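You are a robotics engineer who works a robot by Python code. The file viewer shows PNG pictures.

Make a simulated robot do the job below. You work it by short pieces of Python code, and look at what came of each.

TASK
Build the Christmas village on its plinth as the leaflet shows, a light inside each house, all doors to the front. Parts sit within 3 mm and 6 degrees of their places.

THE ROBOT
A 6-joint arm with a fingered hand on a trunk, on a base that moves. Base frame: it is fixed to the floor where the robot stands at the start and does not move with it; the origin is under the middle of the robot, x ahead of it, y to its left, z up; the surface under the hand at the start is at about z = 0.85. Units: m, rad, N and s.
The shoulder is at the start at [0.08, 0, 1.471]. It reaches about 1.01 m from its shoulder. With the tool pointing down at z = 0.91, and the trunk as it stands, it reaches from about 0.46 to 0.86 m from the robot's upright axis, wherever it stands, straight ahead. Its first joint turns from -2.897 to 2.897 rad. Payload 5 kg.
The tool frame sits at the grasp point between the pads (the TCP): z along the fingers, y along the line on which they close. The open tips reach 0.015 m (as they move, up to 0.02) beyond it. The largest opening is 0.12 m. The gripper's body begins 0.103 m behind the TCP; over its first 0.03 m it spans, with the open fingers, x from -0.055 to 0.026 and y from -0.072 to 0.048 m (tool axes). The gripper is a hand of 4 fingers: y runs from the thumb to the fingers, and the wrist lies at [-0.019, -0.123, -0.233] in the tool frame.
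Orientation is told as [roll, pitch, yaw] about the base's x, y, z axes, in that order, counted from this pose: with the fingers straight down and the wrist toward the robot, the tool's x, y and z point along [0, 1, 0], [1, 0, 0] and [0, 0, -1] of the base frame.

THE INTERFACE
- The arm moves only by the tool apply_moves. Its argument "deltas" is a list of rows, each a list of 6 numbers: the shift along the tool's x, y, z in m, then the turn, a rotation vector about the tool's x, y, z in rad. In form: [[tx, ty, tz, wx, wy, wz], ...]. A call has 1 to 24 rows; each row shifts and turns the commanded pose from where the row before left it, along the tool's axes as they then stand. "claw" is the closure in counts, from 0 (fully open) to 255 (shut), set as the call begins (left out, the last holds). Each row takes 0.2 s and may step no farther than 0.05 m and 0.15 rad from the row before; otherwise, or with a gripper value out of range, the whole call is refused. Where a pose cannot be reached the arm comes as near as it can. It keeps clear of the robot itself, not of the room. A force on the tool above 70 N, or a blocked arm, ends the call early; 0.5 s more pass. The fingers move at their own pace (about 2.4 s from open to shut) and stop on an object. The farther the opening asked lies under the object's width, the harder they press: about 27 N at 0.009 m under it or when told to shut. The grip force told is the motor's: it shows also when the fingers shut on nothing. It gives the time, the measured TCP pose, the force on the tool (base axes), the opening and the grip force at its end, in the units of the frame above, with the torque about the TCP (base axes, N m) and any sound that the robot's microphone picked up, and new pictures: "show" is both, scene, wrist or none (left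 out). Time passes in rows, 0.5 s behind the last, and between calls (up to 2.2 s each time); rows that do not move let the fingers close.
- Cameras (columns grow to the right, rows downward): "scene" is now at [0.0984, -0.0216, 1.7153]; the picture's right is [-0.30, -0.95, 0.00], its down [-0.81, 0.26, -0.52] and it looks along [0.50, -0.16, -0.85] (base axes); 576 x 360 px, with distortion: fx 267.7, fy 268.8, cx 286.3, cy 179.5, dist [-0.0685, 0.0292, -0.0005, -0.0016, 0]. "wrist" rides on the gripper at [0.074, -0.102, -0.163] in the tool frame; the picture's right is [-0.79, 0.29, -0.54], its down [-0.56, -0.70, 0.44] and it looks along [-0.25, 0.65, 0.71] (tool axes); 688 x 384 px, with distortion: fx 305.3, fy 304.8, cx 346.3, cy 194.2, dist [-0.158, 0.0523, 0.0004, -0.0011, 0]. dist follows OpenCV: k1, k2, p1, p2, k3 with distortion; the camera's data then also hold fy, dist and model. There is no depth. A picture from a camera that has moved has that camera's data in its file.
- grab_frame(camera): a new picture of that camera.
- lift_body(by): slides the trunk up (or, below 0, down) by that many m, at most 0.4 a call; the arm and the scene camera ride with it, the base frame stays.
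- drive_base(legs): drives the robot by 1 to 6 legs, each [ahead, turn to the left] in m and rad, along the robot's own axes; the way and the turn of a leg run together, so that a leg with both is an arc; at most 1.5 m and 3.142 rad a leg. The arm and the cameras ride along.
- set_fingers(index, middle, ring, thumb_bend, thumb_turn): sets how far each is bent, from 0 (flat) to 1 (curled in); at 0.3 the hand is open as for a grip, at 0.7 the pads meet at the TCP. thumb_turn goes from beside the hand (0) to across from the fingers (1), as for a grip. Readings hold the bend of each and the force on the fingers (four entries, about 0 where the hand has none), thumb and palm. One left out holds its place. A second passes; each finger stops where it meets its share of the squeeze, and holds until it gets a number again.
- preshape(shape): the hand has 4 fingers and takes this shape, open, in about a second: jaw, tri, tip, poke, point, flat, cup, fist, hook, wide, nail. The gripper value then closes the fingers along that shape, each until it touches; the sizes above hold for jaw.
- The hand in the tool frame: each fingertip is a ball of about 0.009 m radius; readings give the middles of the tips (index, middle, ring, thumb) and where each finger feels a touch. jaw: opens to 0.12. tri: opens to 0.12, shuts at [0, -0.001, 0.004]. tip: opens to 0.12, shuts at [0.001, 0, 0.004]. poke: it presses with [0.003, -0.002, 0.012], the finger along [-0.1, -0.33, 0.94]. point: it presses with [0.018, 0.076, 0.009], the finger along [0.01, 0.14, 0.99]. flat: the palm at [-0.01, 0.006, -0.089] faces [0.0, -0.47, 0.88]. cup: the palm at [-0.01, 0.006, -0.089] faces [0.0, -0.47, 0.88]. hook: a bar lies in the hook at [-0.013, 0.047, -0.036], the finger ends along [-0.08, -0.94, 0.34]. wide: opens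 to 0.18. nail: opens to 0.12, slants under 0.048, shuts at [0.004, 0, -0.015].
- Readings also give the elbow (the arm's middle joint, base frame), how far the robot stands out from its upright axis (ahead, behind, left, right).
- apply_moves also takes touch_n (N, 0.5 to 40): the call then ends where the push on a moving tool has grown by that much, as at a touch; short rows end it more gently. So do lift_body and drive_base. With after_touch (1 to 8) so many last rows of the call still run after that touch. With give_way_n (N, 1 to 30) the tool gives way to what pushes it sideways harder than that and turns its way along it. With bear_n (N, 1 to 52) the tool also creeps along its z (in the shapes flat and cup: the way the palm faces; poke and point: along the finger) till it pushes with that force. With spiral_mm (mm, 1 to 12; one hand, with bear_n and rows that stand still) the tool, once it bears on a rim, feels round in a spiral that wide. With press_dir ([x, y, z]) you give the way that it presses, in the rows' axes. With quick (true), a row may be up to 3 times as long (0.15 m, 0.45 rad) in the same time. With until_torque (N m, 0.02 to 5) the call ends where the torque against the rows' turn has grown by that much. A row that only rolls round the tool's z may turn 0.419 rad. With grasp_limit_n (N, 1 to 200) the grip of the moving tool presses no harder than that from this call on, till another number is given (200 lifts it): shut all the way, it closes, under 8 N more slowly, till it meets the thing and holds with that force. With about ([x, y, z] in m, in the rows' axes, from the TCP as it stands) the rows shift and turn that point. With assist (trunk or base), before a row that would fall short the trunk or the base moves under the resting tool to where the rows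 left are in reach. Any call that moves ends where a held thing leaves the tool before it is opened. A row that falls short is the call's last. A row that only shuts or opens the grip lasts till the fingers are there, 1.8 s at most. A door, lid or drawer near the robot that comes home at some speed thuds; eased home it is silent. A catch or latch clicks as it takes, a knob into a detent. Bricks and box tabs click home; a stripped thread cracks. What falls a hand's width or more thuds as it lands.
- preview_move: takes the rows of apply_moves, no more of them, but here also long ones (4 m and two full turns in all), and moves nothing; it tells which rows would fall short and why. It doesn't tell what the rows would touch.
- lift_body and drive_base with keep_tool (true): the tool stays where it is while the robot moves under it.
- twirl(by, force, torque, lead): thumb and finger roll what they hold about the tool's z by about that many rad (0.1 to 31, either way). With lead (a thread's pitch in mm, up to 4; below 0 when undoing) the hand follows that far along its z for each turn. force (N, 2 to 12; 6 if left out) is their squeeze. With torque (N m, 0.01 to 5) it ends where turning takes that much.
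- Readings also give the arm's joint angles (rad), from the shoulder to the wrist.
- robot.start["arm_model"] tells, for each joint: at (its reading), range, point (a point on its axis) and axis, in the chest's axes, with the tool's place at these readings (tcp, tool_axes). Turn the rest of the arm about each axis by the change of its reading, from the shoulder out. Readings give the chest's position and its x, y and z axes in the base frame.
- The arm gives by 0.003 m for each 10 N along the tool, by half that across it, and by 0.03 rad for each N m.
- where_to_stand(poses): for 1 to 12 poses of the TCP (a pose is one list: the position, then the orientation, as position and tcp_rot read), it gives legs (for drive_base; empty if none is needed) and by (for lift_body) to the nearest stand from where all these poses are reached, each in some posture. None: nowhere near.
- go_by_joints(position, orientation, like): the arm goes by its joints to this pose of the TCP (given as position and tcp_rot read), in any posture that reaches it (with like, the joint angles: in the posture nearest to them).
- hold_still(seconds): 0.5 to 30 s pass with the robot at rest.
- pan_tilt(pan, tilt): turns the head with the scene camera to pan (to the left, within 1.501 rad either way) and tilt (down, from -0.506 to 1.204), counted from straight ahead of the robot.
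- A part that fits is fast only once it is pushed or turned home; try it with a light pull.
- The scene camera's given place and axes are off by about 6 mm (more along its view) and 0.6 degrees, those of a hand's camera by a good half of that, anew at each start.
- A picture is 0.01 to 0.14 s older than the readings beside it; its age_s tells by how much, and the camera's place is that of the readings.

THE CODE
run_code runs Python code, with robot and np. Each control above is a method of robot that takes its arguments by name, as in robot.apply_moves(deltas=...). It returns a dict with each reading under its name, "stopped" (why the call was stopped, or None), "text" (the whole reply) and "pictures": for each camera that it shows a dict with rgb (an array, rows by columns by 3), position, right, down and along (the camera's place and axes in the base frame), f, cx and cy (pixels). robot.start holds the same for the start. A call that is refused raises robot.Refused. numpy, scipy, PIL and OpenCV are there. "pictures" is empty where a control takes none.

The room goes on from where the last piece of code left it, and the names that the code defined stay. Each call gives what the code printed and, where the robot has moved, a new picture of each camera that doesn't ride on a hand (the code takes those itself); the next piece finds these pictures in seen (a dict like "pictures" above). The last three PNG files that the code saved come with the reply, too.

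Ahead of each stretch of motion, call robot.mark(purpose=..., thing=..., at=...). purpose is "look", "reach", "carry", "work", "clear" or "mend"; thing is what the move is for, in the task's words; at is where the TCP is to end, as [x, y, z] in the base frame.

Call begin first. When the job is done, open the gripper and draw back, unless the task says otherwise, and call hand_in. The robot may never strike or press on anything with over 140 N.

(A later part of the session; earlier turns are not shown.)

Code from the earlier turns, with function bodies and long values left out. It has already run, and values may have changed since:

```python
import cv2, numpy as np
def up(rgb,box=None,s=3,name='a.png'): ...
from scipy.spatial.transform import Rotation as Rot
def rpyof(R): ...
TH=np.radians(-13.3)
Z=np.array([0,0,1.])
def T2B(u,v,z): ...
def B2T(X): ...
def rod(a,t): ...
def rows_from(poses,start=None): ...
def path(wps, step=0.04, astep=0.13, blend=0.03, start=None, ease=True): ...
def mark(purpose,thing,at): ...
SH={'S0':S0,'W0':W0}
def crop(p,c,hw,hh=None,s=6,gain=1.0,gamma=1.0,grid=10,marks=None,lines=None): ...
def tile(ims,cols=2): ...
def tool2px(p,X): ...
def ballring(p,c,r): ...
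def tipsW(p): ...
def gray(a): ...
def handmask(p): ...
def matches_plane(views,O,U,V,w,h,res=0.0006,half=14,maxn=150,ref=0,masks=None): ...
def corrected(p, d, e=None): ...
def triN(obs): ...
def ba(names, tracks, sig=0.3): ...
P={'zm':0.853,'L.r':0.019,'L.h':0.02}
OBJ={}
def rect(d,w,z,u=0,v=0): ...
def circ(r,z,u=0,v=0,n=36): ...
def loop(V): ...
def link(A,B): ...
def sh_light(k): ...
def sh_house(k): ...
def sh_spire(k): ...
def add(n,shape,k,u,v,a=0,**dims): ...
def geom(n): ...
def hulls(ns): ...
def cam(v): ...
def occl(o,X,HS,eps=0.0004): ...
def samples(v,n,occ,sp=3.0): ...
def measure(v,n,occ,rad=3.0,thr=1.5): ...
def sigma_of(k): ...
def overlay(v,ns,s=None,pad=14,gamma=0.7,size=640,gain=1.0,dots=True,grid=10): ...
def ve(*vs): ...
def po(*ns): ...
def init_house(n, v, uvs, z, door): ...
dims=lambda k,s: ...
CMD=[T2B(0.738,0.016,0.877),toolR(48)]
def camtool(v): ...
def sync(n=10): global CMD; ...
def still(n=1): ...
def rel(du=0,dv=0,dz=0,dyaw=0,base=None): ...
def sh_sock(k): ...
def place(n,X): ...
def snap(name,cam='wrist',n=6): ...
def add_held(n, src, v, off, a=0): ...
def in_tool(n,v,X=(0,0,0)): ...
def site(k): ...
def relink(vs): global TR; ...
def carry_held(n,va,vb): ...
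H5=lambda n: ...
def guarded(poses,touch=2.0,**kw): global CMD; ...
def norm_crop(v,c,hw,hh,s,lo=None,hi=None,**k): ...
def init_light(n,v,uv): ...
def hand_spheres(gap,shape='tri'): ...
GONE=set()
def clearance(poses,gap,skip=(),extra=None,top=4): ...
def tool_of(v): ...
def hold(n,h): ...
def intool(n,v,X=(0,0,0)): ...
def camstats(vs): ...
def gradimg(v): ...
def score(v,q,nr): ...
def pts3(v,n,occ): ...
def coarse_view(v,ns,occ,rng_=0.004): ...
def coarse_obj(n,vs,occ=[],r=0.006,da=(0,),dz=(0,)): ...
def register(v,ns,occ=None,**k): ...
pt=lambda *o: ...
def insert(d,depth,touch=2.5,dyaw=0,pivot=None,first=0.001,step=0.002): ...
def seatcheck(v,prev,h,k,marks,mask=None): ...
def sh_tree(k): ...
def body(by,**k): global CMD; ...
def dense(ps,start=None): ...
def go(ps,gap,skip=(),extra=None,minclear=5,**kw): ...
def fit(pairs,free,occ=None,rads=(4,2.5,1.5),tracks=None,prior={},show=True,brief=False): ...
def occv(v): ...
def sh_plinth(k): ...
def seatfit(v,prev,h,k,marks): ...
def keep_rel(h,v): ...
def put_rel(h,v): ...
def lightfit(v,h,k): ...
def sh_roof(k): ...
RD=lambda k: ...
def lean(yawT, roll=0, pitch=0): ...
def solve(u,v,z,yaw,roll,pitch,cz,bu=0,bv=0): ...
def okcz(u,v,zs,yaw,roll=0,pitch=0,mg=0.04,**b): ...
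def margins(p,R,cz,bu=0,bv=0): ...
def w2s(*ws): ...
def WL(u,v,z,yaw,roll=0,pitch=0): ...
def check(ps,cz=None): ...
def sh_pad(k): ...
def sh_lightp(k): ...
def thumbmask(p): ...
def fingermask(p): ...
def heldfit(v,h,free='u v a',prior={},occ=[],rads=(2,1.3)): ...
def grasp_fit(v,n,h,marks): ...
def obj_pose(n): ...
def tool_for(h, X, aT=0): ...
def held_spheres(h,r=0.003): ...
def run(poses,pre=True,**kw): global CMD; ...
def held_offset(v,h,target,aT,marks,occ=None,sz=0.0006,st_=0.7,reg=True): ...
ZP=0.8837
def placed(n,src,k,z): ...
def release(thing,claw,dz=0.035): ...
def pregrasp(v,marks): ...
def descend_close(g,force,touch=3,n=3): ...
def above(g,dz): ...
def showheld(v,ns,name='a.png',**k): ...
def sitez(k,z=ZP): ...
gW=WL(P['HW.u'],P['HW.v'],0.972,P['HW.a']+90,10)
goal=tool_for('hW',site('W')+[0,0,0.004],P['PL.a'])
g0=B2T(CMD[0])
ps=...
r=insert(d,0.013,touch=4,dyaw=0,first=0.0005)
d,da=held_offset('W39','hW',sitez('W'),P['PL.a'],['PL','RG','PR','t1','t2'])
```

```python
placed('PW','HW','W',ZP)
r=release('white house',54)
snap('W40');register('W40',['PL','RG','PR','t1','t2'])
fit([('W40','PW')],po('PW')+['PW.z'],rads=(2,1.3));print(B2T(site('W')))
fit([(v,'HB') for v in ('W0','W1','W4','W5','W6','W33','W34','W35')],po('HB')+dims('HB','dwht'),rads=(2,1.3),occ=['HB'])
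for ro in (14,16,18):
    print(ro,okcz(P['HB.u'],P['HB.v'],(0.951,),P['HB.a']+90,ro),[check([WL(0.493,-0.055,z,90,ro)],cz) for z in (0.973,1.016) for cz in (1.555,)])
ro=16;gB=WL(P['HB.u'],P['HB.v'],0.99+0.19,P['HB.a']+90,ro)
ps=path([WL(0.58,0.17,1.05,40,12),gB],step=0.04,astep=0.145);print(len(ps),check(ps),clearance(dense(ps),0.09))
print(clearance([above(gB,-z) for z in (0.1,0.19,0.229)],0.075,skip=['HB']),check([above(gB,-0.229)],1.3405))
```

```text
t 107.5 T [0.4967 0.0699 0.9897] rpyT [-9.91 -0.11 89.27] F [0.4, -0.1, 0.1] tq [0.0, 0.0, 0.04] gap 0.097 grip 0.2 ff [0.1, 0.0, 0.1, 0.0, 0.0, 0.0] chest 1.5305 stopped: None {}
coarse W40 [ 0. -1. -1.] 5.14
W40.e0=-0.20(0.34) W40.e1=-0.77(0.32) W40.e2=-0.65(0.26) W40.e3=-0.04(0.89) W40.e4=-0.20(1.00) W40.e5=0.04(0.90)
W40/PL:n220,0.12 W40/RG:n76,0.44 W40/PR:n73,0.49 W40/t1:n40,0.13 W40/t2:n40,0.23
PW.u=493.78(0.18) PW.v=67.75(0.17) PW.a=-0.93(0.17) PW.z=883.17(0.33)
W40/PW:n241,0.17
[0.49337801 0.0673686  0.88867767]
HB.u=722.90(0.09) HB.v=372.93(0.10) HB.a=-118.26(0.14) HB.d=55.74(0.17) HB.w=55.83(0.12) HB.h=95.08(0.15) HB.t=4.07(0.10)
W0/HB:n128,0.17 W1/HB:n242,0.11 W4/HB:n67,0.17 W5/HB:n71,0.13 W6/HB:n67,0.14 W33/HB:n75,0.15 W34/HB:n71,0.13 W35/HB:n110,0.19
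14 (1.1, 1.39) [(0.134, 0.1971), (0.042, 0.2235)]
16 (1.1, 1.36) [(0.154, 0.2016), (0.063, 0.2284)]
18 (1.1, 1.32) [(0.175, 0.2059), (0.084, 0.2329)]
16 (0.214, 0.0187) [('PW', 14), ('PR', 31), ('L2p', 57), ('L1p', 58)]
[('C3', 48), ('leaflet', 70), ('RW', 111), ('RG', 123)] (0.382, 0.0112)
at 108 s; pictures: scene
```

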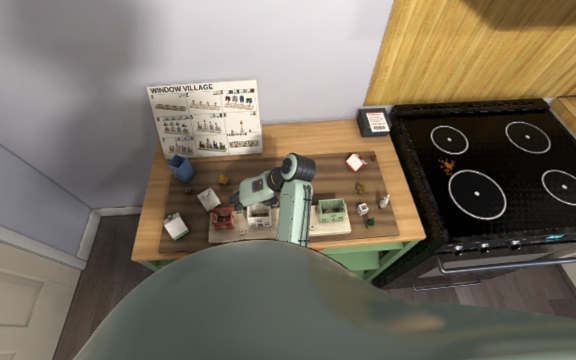

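```python
mark('reach','blue house',T2B(P['HB.u'],P['HB.v'],0.95))
r=go(ps,0.09,claw=97)
r=body(-0.19)
err=pregrasp('W41',['HB','C3','RG'])
print(robot.preview_move(deltas=rows_from([WL(P['HB.u'],P['HB.v'],0.95,P['HB.a']+90,16)]))['text'])
```

```text
rows 16 clear [('PW', 14), ('PR', 31), ('L2p', 57), ('L1p', 58)] ik (0.214, 0.0187)
t 111.4 T [0.724  0.3714 1.1814] rpyT [-15.87   0.17 -28.53] F [0.0, -0.3, -0.5] tq [0.01, -0.04, 0.0] gap 0.0752 grip 0.1 ff [0.0, 0.1, 0.0, 0.1, 0.0, 0.0] chest 1.5305 stopped: None {}
t 114.1 T [0.7235 0.3727 0.992 ] rpyT [-15.76   0.06 -28.41] F [-0.2, -0.1, -0.5] tq [0.0, -0.02, -0.02] gap 0.0752 grip 0.1 ff [0.0, 0.0, 0.0, 0.0, 0.1, 0.0] chest 1.3396 stopped: None {}
sync [0.7235 0.371  0.9914] vs old [ 0.63 -1.89  2.32] [ 0.05  0.04 -0.02] rms 0.94
coarse W41 [0.5 1.  1. ] 3.24
W41.e0=0.44(0.29) W41.e1=0.63(0.30) W41.e2=0.20(0.38) W41.e3=-0.68(1.19) W41.e4=0.54(1.24) W41.e5=-0.14(1.19)
W41/HB:n214,0.14 W41/C3:n32,0.25
tool error [ 0.08 -0.74  0.69] [ 0.14  0.07 -0.29]
every row is in reach
fingertips at the last pose, as now bent (base frame): [[0.83, 0.173, 0.942], [0.815, 0.157, 0.949], [0.775, 0.192, 1.022], [0.754, 0.227, 0.946]]
at 114 s; pictures: scene, a.png
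```

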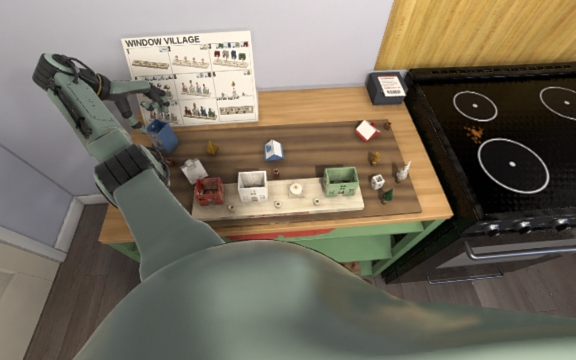

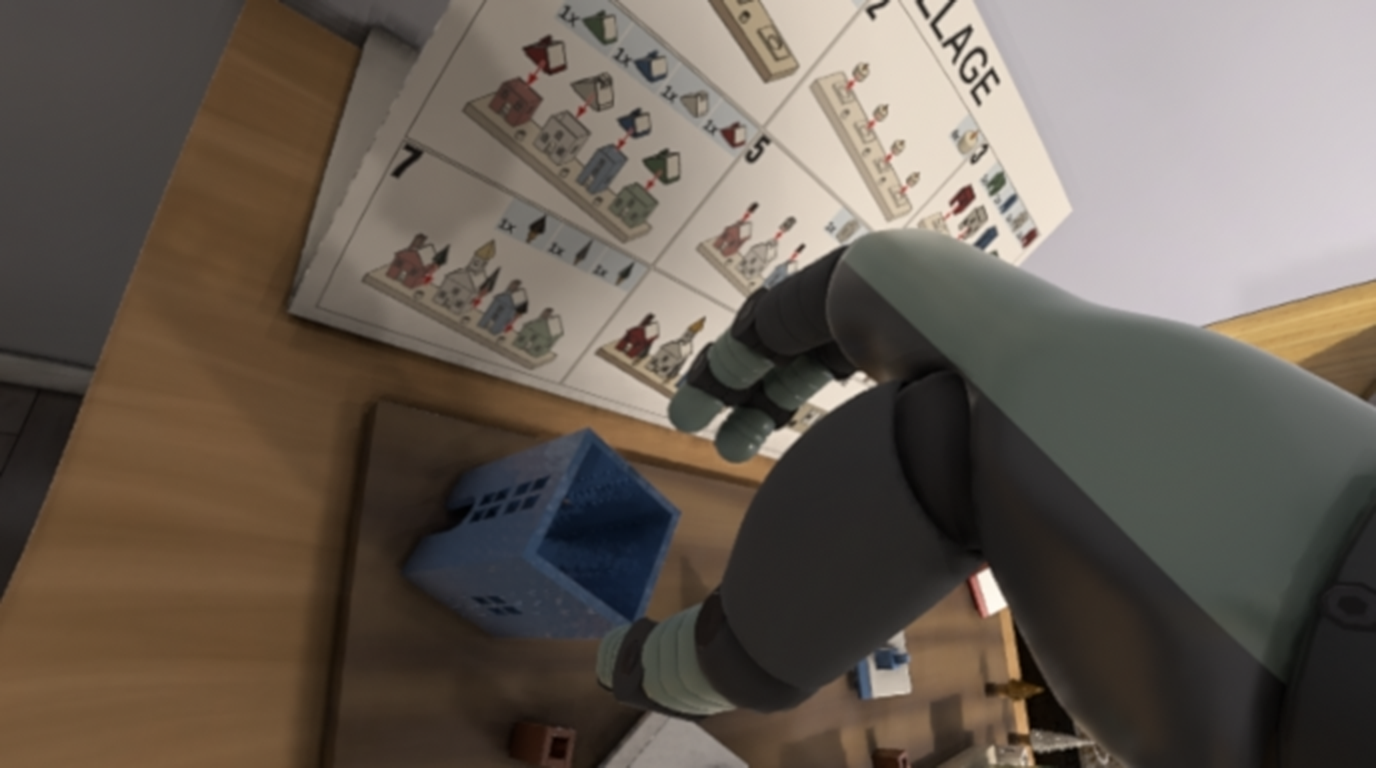

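```python
r=descend_close(WL(P['HB.u']-0.5*err[0],P['HB.v']-0.5*err[1],0.95,P['HB.a']+90.15,16),12)
assert 0.046<r['finger_gap']<0.058
snap('W42');grasp_fit('W42','HB','hB',['HB','C3'])
showheld('W42',['hB'],'c.png',pad=20)
goal=tool_for('hB',site('B')+[0,0,0.004],P['PL.a'])
mark('carry','blue house',goal[0]-[0,0,0.009])
r=body(0.215)
ps=path([WL(0.64,0.16,1.10,20,16),WL(0.58,-0.03,1.03,65,16),WL(0.50,-0.055,1.016,88,16),above(goal,0.034),goal],step=0.04,astep=0.145,blend=0.025)
print(len(ps),check(ps),clearance(dense(ps),0.056,skip=['pB'],extra=held_spheres('hB')),B2T(goal[0]))
print(robot.preview_move(deltas=rows_from(ps))['text'])
```

```text
t 116.2 T [0.7222 0.3727 0.9505] rpyT [-15.87   0.17 -28.41] F [0.0, 0.1, 0.1] tq [0.02, 0.01, 0.01] gap 0.0752 grip 0.0 ff [0.0, 0.0, 0.1, 0.0, 0.0, 0.0] chest 1.3396 stopped: None {}
[[0.0118, 0.0464, 0.0049], [-0.0119, 0.0465, 0.0047], [-0.0328, -0.0082, -0.065], [0.0002, -0.0469, 0.0032]] None
t 118.5 T [0.7224 0.3728 0.9501] rpyT [-15.76   0.06 -28.41] F [0.8, 0.3, -0.4] tq [-0.03, -0.01, -0.01] gap 0.0493 grip 12.2 ff [6.6, 5.6, 0.0, 0.1, 11.5, 0.0] chest 1.3395 stopped: None {}
[[0.0119, 0.0343, 0.0041], [-0.0106, 0.0338, 0.0051], [-0.032, -0.0068, -0.0751], [0.0004, -0.036, 0.0045]] [[0.0109, 0.0269, 0.0048], [-0.0112, 0.027, 0.0041], None, [-0.0002, -0.0289, 0.0028]]
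coarse W42 [ 1.  -1.5 -2. ] 2.44
W42.e0=0.32(0.29) W42.e1=-0.50(0.34) W42.e2=-0.00(0.49) W42.e3=0.50(1.28) W42.e4=0.45(1.30) W42.e5=0.23(1.31)
W42/HB:n122,0.35 W42/C3:n25,0.82
HB.u=722.10(0.15) HB.v=373.49(0.15) HB.a=-118.50(0.39)
W42/HB:n172,0.40
in tool [ 0.0251 -0.0015  0.0837]
t 122.2 T [0.7237 0.3741 1.1635] rpyT [-15.76   0.17 -28.41] F [0.0, 0.4, -1.3] tq [0.03, -0.01, -0.01] gap 0.0492 grip 11.6 ff [6.5, 5.2, 0.0, 0.0, 11.6, 0.0] chest 1.5541 stopped: None {}
sync [0.7227 0.3734 1.1654] vs old [-0.18  0.11  0.81] [ 0.15  0.08 -0.02] rms 0.91
17 (0.106, 0.0366) [('L3p', 9), ('PL', 11), ('t3', 24), ('t2', 24)] [ 0.49402472 -0.05313024  0.98005858]
every row is in reach
fingertips at the last pose, as now bent (base frame): [[0.467, -0.13, 0.971], [0.487, -0.134, 0.977], [0.476, -0.173, 1.063], [0.46, -0.2, 0.975]]
at 122 s; pictures: scene, c.png
```

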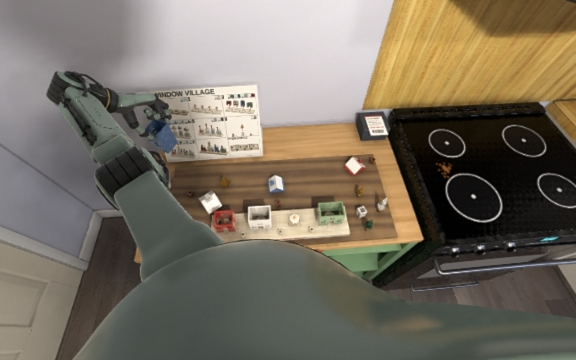

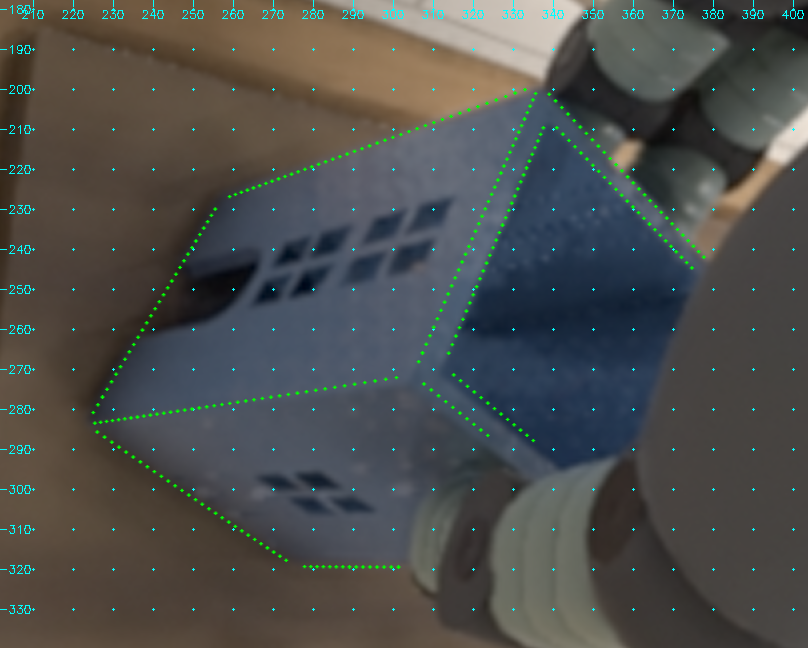

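```python
def rehold(v,h,sz=0.0007,st_=1.5):
    snap(v);put_rel(h,v);o=(P[h+'.tx'],P[h+'.ty'])
    heldfit(v,h,'u v a z tx ty',prior={h+'.z':(P[h+'.z'],sz),h+'.tx':(P[h+'.tx'],st_),h+'.ty':(P[h+'.ty'],st_)},rads=(3,2,1.3));keep_rel(h,v);print('in tool',np.round(intool(h,v),4),'tilt before',np.round(o,2))
rehold('W43','hB');showheld('W43',['hB'],'c.png',pad=20)
goal=tool_for('hB',site('B')+[0,0,0.004],P['PL.a']);print(np.degrees(rpyof(Rot.from_euler('z',-TH).as_matrix()@goal[1])))
ps=path([WL(0.64,0.16,1.10,20,16),WL(0.58,-0.03,1.03,65,16),WL(0.50,-0.055,1.016,88,16),above(goal,0.034),goal],step=0.036,astep=0.145,blend=0.025)
r=go(ps,0.056,skip=['pB'],extra=held_spheres('hB'),minclear=4);print(r['fingertips'])
snap('W44');up(SH['W44']['rgb'],None,2,'b.png')
d,da=held_offset('W44','hB',site('B'),P['PL.a'],['PL','PW','PR','t1','t2','t3'])
showheld('W44',['hB','pB'],pad=25)
```

```text
hB.u=722.63(0.17) hB.v=377.11(0.30) hB.a=-118.23(0.22) hB.z=1076.83(0.37) hB.tx=0.65(0.17) hB.ty=0.38(0.14)
W43/hB:n186,0.16
in tool [ 0.0259 -0.0015  0.0829] tilt before [-0.17  0.02]
[-16.32566816   0.88477868  89.49983551]
rows 18 clear [('L3p', 9), ('PL', 11), ('PW', 24), ('t3', 24)] ik (0.121, 0.0345)
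t 126.4 T [ 0.4923 -0.0498  0.9791] rpyT [-16.33   0.74  89.68] F [-0.6, 0.0, -1.8] tq [0.01, 0.02, 0.03] gap 0.0489 grip 12.4 ff [6.3, 5.1, 0.1, 0.0, 11.3, 0.1] chest 1.5539 stopped: None {}
[[0.0109, 0.0323, 0.0052], [-0.012, 0.0328, 0.0045], [-0.0327, -0.0044, -0.0776], [-0.0001, -0.0366, 0.005]]
coarse W44 [ 0.  -0.5  0. ] 5.16
W44.e0=-0.20(0.30) W44.e1=-0.53(0.27) W44.e2=0.25(0.22) W44.e3=-1.17(0.83) W44.e4=1.16(0.96) W44.e5=1.91(0.73)
W44/PL:n298,0.18 W44/PW:n105,0.22 W44/PR:n100,0.38 W44/t1:n40,0.29 W44/t2:n40,0.19 W44/t3:n40,0.16
hB.u=490.97(0.26) hB.v=-52.37(0.22) hB.a=-0.42(0.21) hB.z=890.75(0.34) hB.tx=0.56(0.17) hB.ty=-0.42(0.15)
W44/hB:n185,0.16
target minus part [ 1.89 -2.37 -2.07] turn 0.17 tilt fix about u,v [-0.56  0.42]
at 126 s; pictures: scene, c.png, b.png, a.png
```

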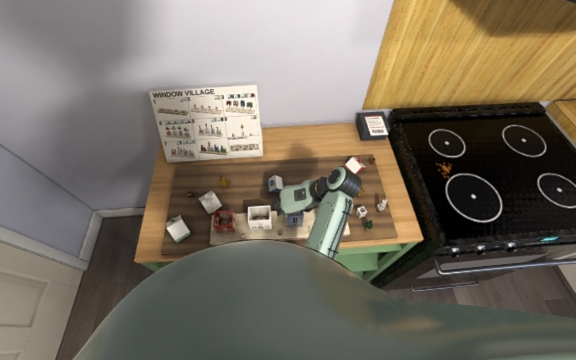

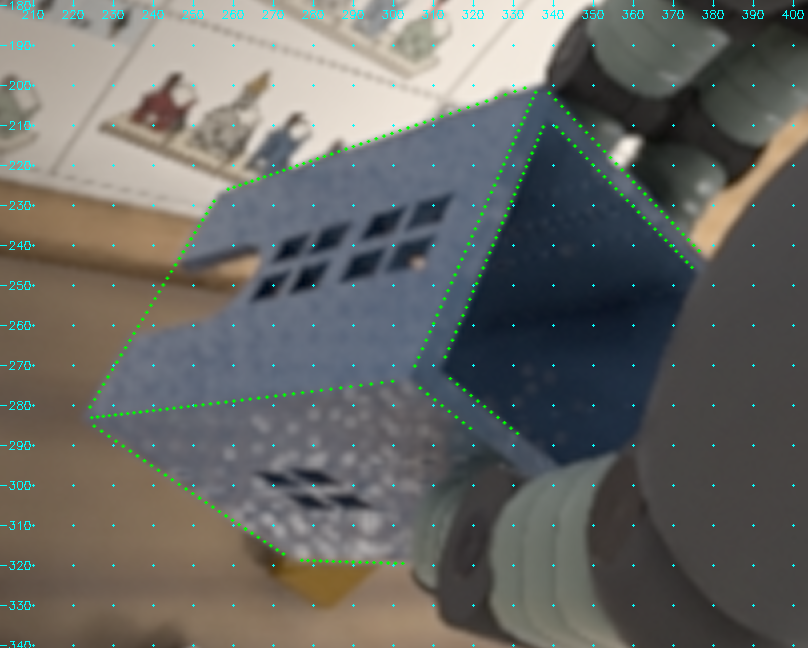

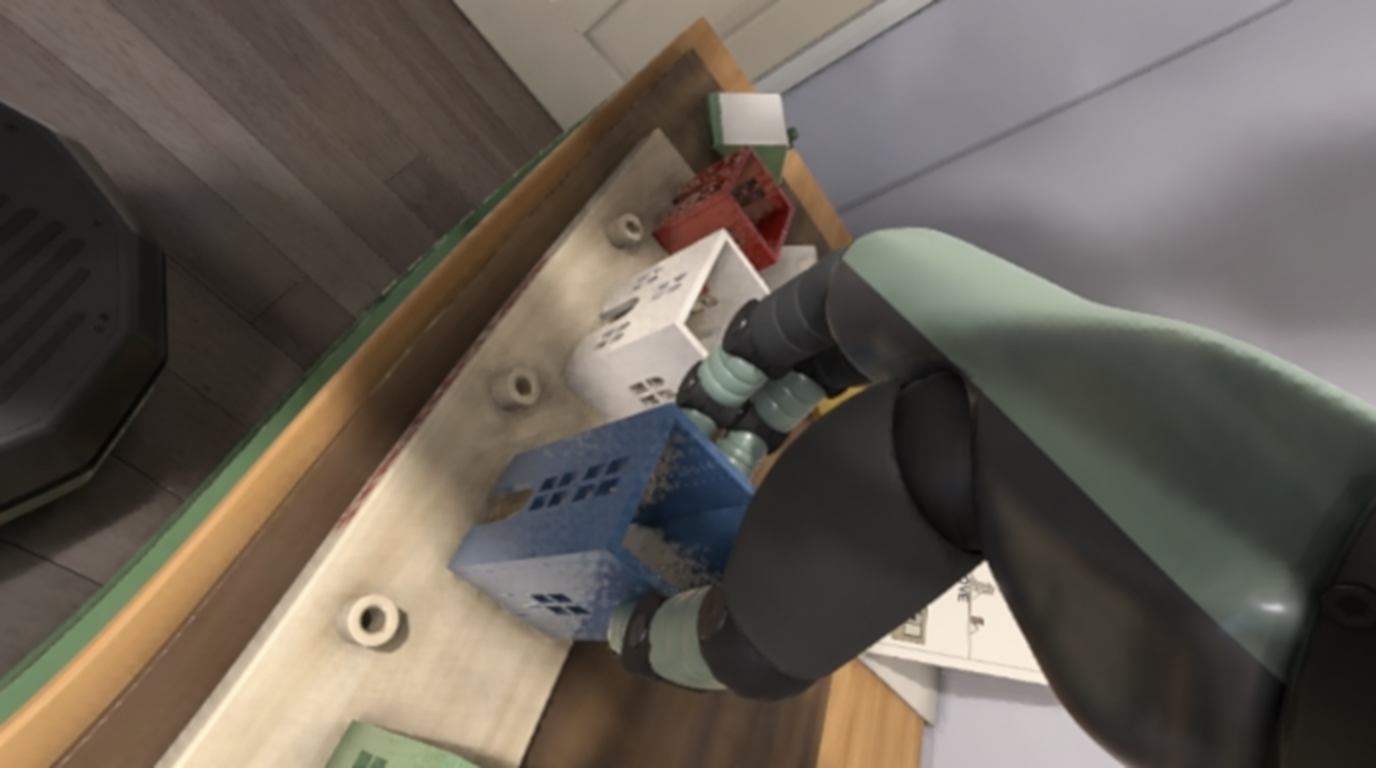

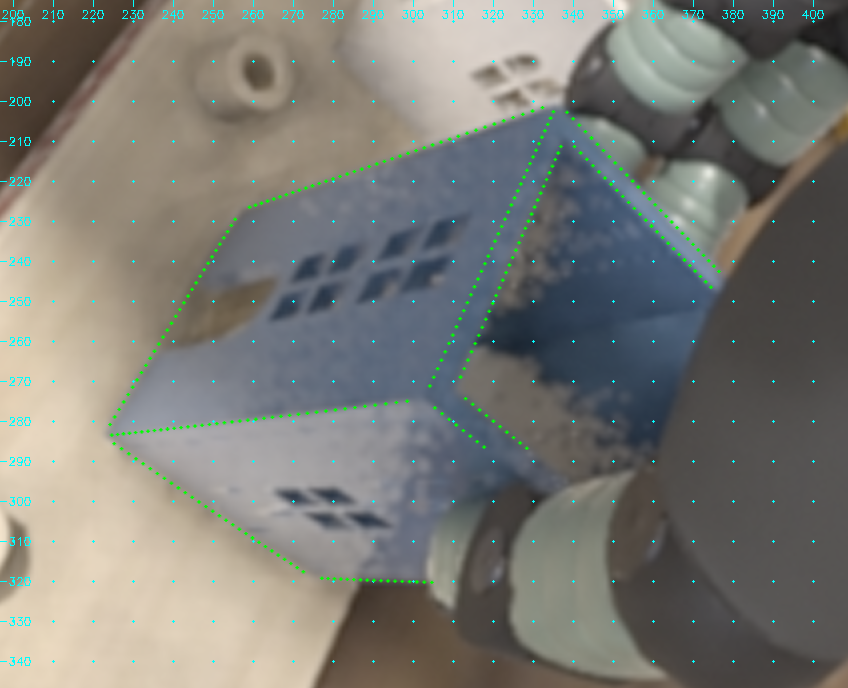

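```python
r=insert(d,0.012,touch=4,dyaw=0,first=0.0,step=0.0015)
snap('W45');d,da=held_offset('W45','hB',sitez('B'),P['PL.a'],['PL','PW','PR','t1','t2','t3'])
showheld('W45',['hB'],pad=25)
```

```text
t 128.5 T [ 0.4951 -0.0533  0.9719] rpyT [-16.33   0.8   89.62] F [0.3, 0.6, -2.4] tq [-0.02, 0.03, 0.0] gap 0.0489 grip 12.0 ff [6.3, 5.3, 0.0, 0.0, 11.4, 0.0] chest 1.5538 stopped: stopped in row 8: the force on the tool changed by as much as was asked; the commanded pose now lies on the row's line, as far along as the tool got {}
sync [ 0.4959 -0.0536  0.9723] vs old [-0.44  0.72  4.73] [-0.16 -0.03  0.04] rms 0.98
[[0.0109, 0.0323, 0.0052], [-0.012, 0.0328, 0.0045], [-0.0327, -0.0044, -0.0776], [-0.0001, -0.0366, 0.005]] [[0.0113, 0.0262, 0.005], [-0.0112, 0.0257, 0.0052], None, [0.001, -0.0302, 0.0042]]
coarse W45 [ 0. -1.  0.] 5.26
W45.e0=-0.29(0.30) W45.e1=-0.86(0.27) W45.e2=0.40(0.22) W45.e3=-0.10(0.84) W45.e4=0.60(0.96) W45.e5=0.93(0.73)
W45/PL:n301,0.18 W45/PW:n114,0.22 W45/PR:n104,0.32 W45/t1:n40,0.22 W45/t2:n40,0.21 W45/t3:n40,0.17
hB.u=492.91(0.23) hB.v=-55.05(0.20) hB.a=-0.42(0.20) hB.z=884.40(0.35) hB.tx=0.52(0.17) hB.ty=0.21(0.14)
W45/hB:n188,0.12
target minus part [-0.05  0.31 -0.7 ] turn 0.17 tilt fix about u,v [-0.52 -0.21]
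at 129 s; pictures: scene, a.png
```

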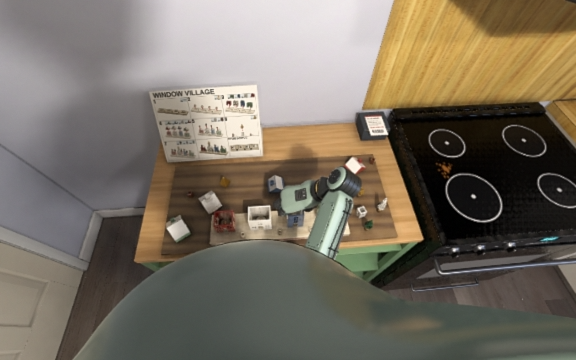

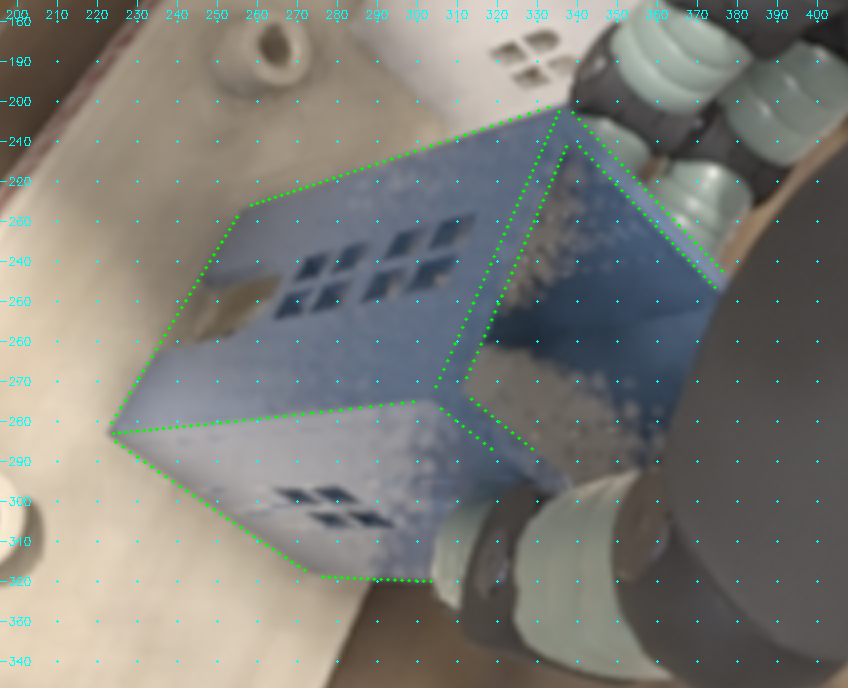

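```python
placed('PB','HB','B',ZP)
r=release('blue house',97)
snap('W46');register('W46',['PL','PW','PR','t1','t2','t3'])
fit([('W46','PB')],po('PB')+['PB.z'],rads=(2,1.3));print(B2T(site('B')))
g=WL(P['RB.u'],P['RB.v'],0.93,P['RB.a']);print(check([g,above(g,-0.046)]))
ps=path([WL(0.56,-0.045,1.02,62,11),WL(0.645,0.0,0.975,12,2),g],step=0.03,astep=0.145)
mark('reach','blue roof',T2B(P['RB.u'],P['RB.v'],0.884))
r=go(ps,0.076,claw=92)
err=pregrasp('W47',['RB','SP','RW','PW'])
```

```text
t 130.6 T [ 0.4955 -0.0551  1.0084] rpyT [-16.33   0.8   89.62] F [0.9, 0.3, -0.3] tq [0.01, 0.01, 0.01] gap 0.0765 grip 0.0 ff [0.0, 0.0, 0.0, 0.0, 0.0, 0.0] chest 1.5538 stopped: None {}
coarse W46 [-0.5 -0.5 -1. ] 5.35
W46.e0=-0.39(0.34) W46.e1=-0.74(0.31) W46.e2=-0.45(0.26) W46.e3=-0.80(0.85) W46.e4=-0.21(1.01) W46.e5=1.23(0.78)
W46/PL:n328,0.17 W46/PW:n96,0.15 W46/PR:n62,0.46 W46/t1:n40,0.24 W46/t2:n40,0.22 W46/t3:n40,0.13
PB.u=493.08(0.25) PB.v=-55.25(0.20) PB.a=-0.44(0.22) PB.z=884.39(0.37)
W46/PB:n213,0.15
[ 0.49286099 -0.05473839  0.88867767]
(0.955, 0.1175)
rows 13 clear [('PB', 12), ('RB', 13), ('C1', 27), ('PW', 29)] ik (0.132, 0.1485)
t 133.6 T [0.6539 0.0061 0.9304] rpyT [ 0.11 -0.06  3.16] F [-0.6, 1.0, 0.0] tq [0.01, -0.01, 0.0] gap 0.0776 grip 0.0 ff [0.1, 0.1, 0.1, 0.0, 0.0, 0.1] chest 1.5539 stopped: None {}
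coarse W47 [-1. -2. -1.] 4.51
W47.e0=-0.34(0.28) W47.e1=-1.09(0.32) W47.e2=-0.98(0.24) W47.e3=2.27(1.21) W47.e4=-1.83(1.21) W47.e5=-1.03(0.87)
W47/RB:n175,0.17 W47/SP:n100,0.52
tool error [ 1.61 -0.29 -0.06] [ 0.08 -0.18  0.07]
at 134 s; pictures: scene, a.png
```

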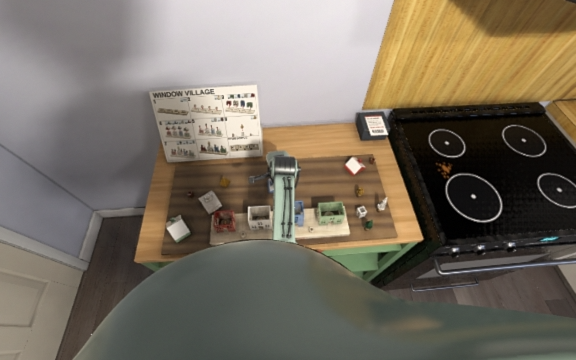

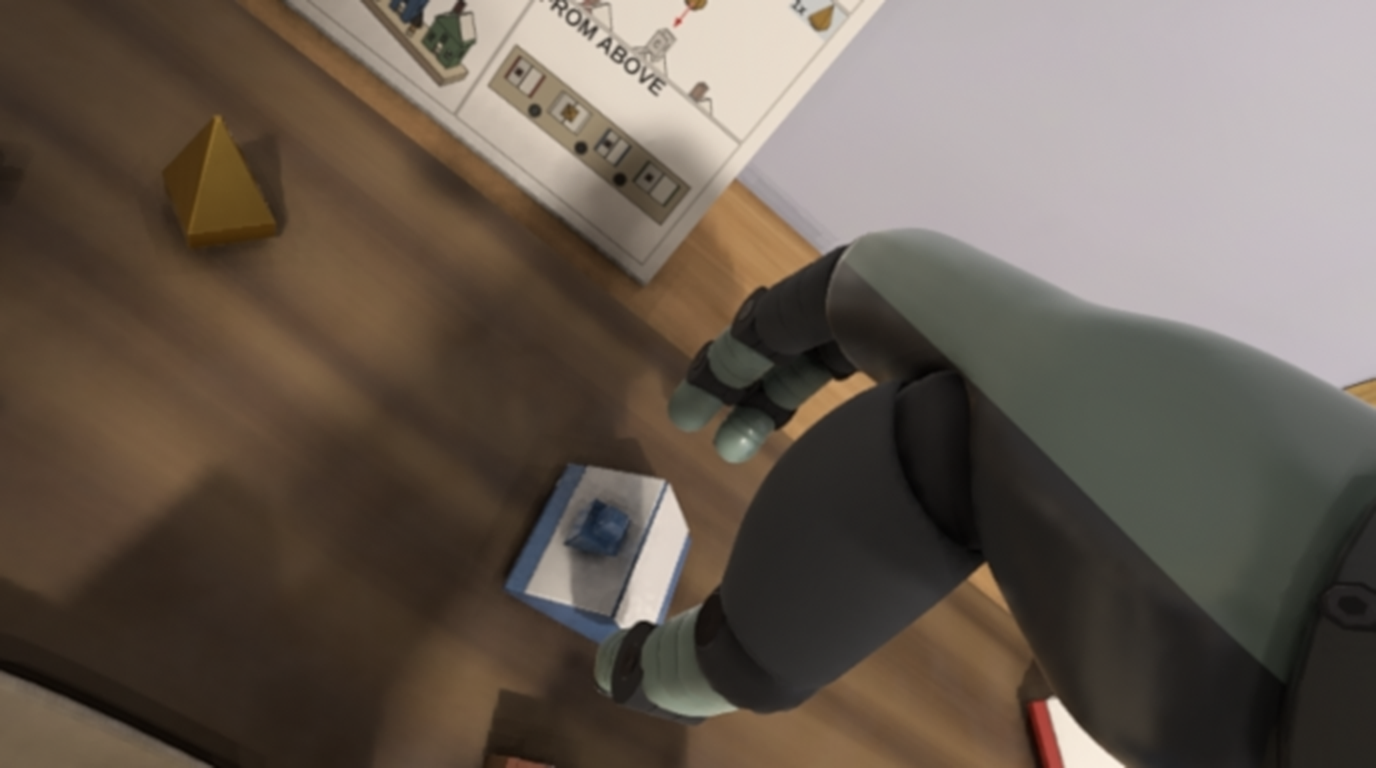

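```python
g=WL(P['RB.u']-0.6*err[0],P['RB.v']-0.6*err[1],0.8845,P['RB.a']);print(clearance([g],0.072,skip=['RB']))
r=guarded(path([g],step=0.005,ease=False),3,claw=102);assert not r['stopped']
r=run(still(3),claw=255,grasp_limit_n=10);print(r['fingertips'],r.get('touch'))
assert 0.049<r['finger_gap']<0.06
snap('W48');grasp_fit('W48','RB','hRB',['RB','SP'])
showheld('W48',['hRB'],'c.png',pad=20)
def top_of(n): return place(n,np.array([0,0,P[OBJ[n][1]+'.h']]))
goal=tool_for('hRB',top_of('PB')+[0,0,0.012],P['PB.a']);print(B2T(goal[0]))
ps=path([rel(dz=0.06),WL(0.61,-0.02,1.025,2),above(goal,0.022),goal],step=0.03,blend=0.022)
mark('carry','blue roof',goal[0]-[0,0,0.012])
ex=held_spheres('hRB');ex=np.r_[ex,ex[ex[:,2]>ex[:,2].max()-0.001]*[0.8,0.8,1,1]+[0,0,0.008,0]]
r=go(ps,0.0585,extra=ex,minclear=3);print(r['fingertips'])
snap('W49');up(SH['W49']['rgb'],None,2,'b.png')
d,da=held_offset('W49','hRB',top_of('PB'),P['PB.a'],['PL','PW','PR','PB','t1','t2'])
showheld('W49',['hRB','PB'],pad=15)
```

```text
[('C1', 9), ('PB', 45), ('PL', 46), ('PW', 57)]
t 136.0 T [0.6528 0.0061 0.8845] rpyT [0.23 0.06 3.27] F [-0.3, 0.3, -0.8] tq [-0.01, 0.0, -0.01] gap 0.0735 grip 0.0 ff [0.0, 0.1, 0.0, 0.0, 0.1, 0.0] chest 1.5539 stopped: None {}
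[[0.0114, 0.0448, 0.0051], [-0.0112, 0.0448, 0.0045], [-0.0334, -0.0078, -0.065], [0.0, -0.0462, 0.0043]] None
t 138.1 T [0.6528 0.006  0.8846] rpyT [0.11 0.06 3.27] F [0.2, -0.1, -0.3] tq [0.01, -0.01, 0.04] gap 0.0525 grip 10.1 ff [5.3, 4.8, 0.0, 0.0, 10.0, 0.0] chest 1.5538 stopped: None {}
[[0.0116, 0.0341, 0.0049], [-0.0114, 0.0339, 0.0042], [-0.0333, -0.0072, -0.0746], [-0.0004, -0.0377, 0.0029]] [[0.0126, 0.0277, 0.0059], [-0.0111, 0.0265, 0.0037], None, [-0.0003, -0.0308, 0.0028]]
coarse W48 [ 1.  1. -1.] 3.56
W48.e0=0.79(0.26) W48.e1=0.59(0.31) W48.e2=-0.54(0.23) W48.e3=-0.31(1.32) W48.e4=-0.01(1.29) W48.e5=-0.90(1.10)
W48/RB:n115,0.41 W48/SP:n111,0.35
RB.u=652.76(0.33) RB.v=5.54(0.08) RB.a=1.87(0.29)
W48/RB:n160,0.34
in tool [-0.0004  0.0007  0.0154]
[ 0.49233547 -0.05493327  1.00688464]
rows 11 clear [('PB', 4), ('C1', 15), ('PW', 41), ('PL', 47)] ik (0.423, 0.1299)
t 140.8 T [ 0.4907 -0.0575  1.0057] rpyT [ 0.46 -0.06  0.81] F [0.0, -0.4, -0.4] tq [-0.02, 0.02, 0.0] gap 0.0519 grip 10.9 ff [5.1, 4.8, 0.0, 0.0, 9.9, 0.0] chest 1.5539 stopped: None {}
[[0.0116, 0.0341, 0.0049], [-0.0111, 0.0338, 0.0059], [-0.0323, -0.0049, -0.0787], [-0.0004, -0.0377, 0.0029]]
coarse W49 [ 0.  -0.5  0. ] 5.12
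W49.e0=0.02(0.21) W49.e1=0.23(0.23) W49.e2=-0.00(0.23) W49.e3=2.34(0.77) W49.e4=-0.07(0.91) W49.e5=0.60(0.59)
W49/PL:n226,0.14 W49/PW:n285,0.17 W49/PR:n176,0.40 W49/PB:n94,0.60 W49/t1:n40,0.21 W49/t2:n40,0.13
hRB.u=492.24(0.41) hRB.v=-56.88(0.24) hRB.a=-0.29(0.36) hRB.z=990.66(0.47) hRB.tx=1.06(0.44) hRB.ty=0.27(0.53)
W49/hRB:n158,0.31
target minus part [  0.83   1.64 -11.18] turn -0.15 tilt fix about u,v [-1.06 -0.26]
at 141 s; pictures: scene, c.png, b.png, a.png
```

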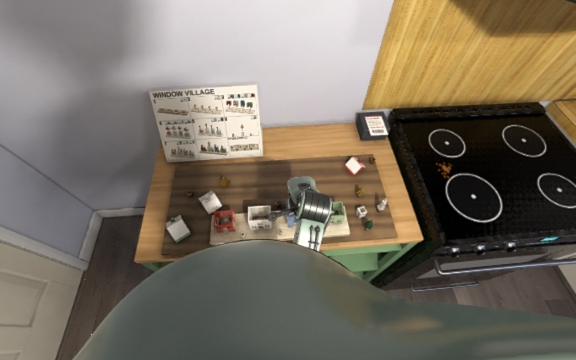

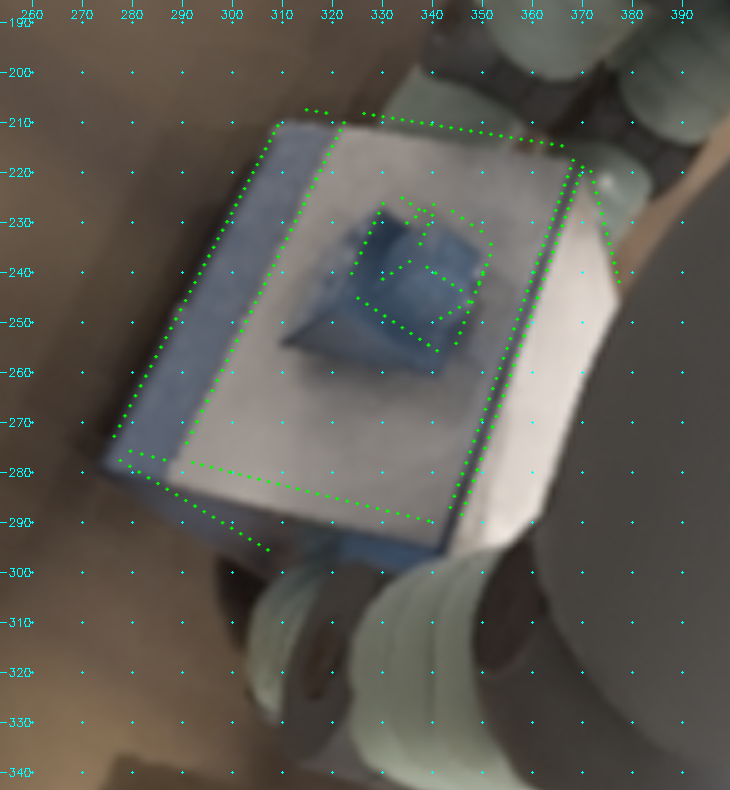

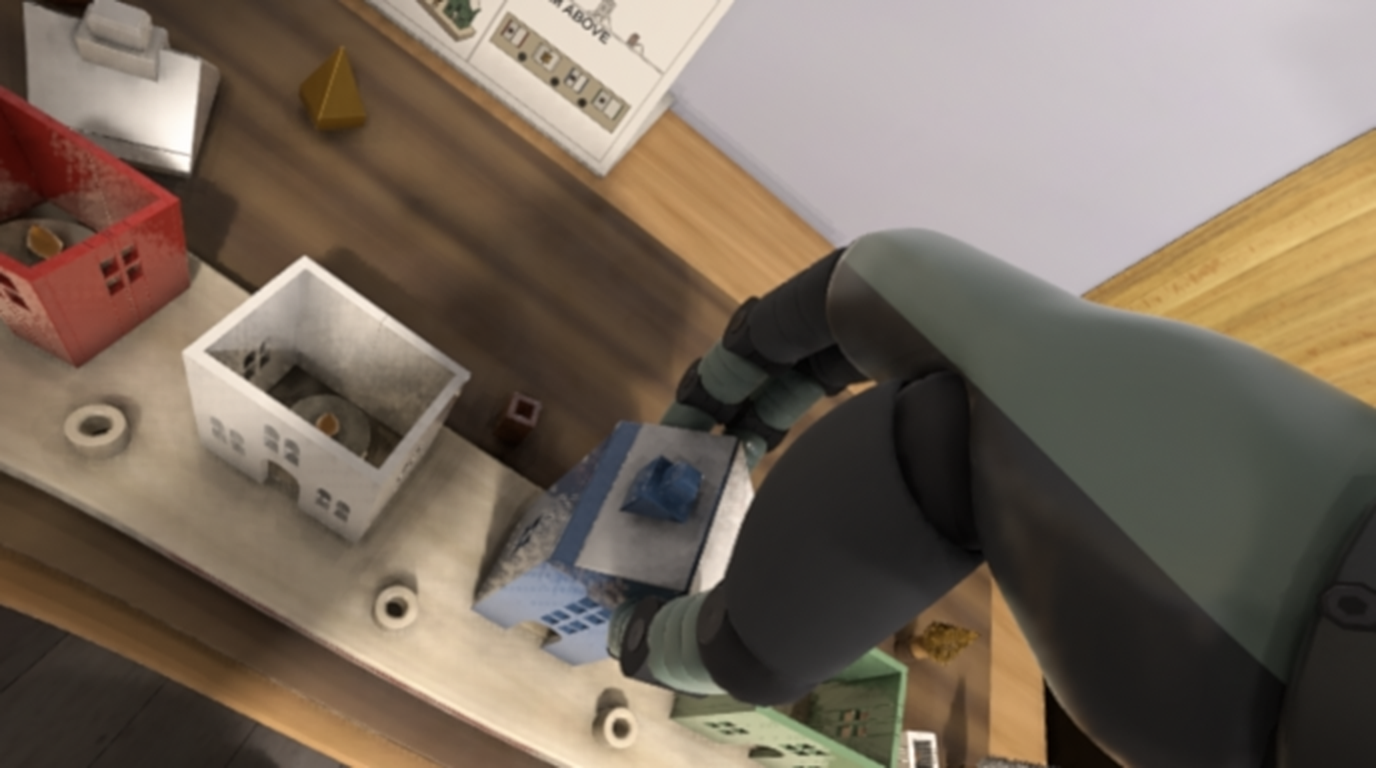

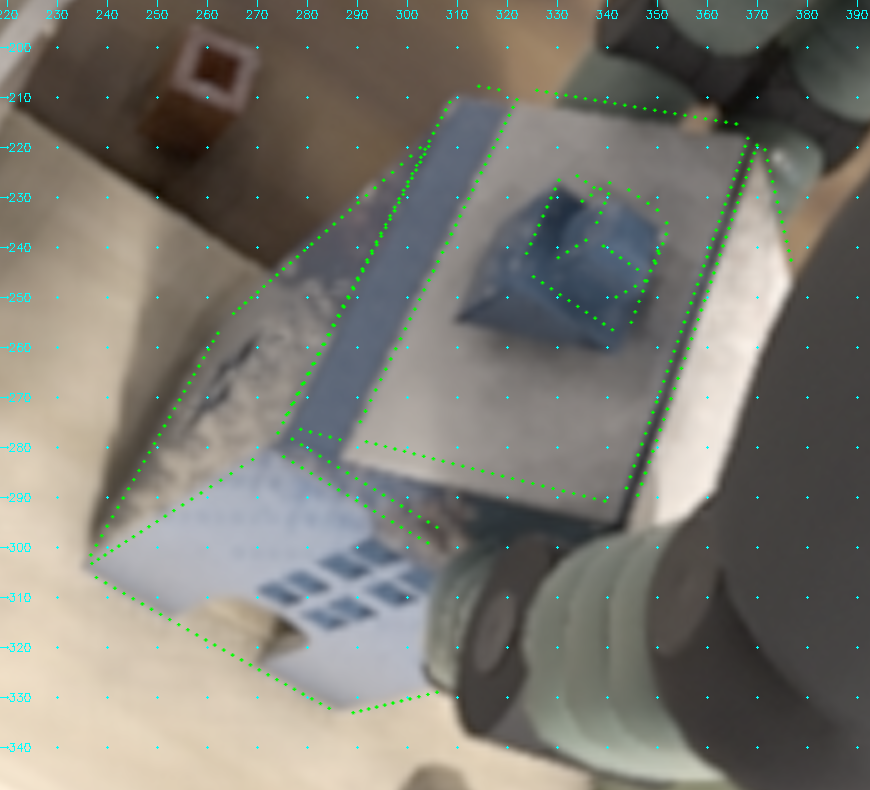

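```python
def held6(v,h,sz=0.001,st_=2.5,r=0.005,da=(-2,0,2)):
    SH[v]['heldmode']=True;coarse_obj(h,[v],r=r,da=da)
    heldfit(v,h,'u v a z tx ty',prior={h+'.z':(P[h+'.z'],sz),h+'.tx':(P[h+'.tx'],st_),h+'.ty':(P[h+'.ty'],st_)},rads=(3,2,1.3));print('in tool',np.round(intool(h,v),4))
def report(h,target,aT):
    o,Ro=obj_pose(h);d=B2T(target-o);da=(aT-P[h+'.a']+180)%360-180;tilt=np.degrees(B2T(np.cross(Ro[:,2],Z)))
    print('target minus part',np.round(d*1000,2),'turn',round(da,2),'tilt fix about u,v',np.round(tilt[:2],2));return d,da
put_rel('hRB','W49');held6('W49','hRB');keep_rel('hRB','W49')
OC=[n for n in OBJ if n not in GONE and n[0]!='h']
fit([('W49','PB'),('W46','PB')],po('PB'),rads=(2,1.3),occ=lambda v:OC+(['hRB'] if v=='W49' else []))
d,da=report('hRB',top_of('PB'),P['PB.a'])
showheld('W49',['hRB','PB'],pad=15)
put_rel('hRB','W48');held6('W48','hRB');showheld('W48',['hRB'],'b.png',pad=15);put_rel('hRB','W49')
```

```text
coarse hRB 4.6 0 [-3.00000000e+00 -4.33680869e-15  0.00000000e+00]
hRB.u=489.42(0.45) hRB.v=-56.63(0.24) hRB.a=-0.23(0.31) hRB.z=991.23(0.53) hRB.tx=1.07(0.46) hRB.ty=0.05(0.48)
W49/hRB:n173,0.20
in tool [ 0.0003 -0.003   0.0144]
PB.u=493.14(0.09) PB.v=-55.16(0.09) PB.a=-0.41(0.19)
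W49/PB:n96,0.56 W46/PB:n214,0.16
target minus part [  3.72   1.47 -11.76] turn -0.18 tilt fix about u,v [-1.07 -0.04]
coarse hRB 4.44 0 [-4.33680869e-15 -4.33680869e-15  0.00000000e+00]
hRB.u=648.83(0.47) hRB.v=5.78(0.20) hRB.a=1.76(0.30) hRB.z=870.57(0.57) hRB.tx=-0.58(0.44) hRB.ty=0.14(0.51)
W48/hRB:n170,0.15
in tool [ 0.0001 -0.0032  0.0139]
at 141 s; pictures: a.png, b.png
```

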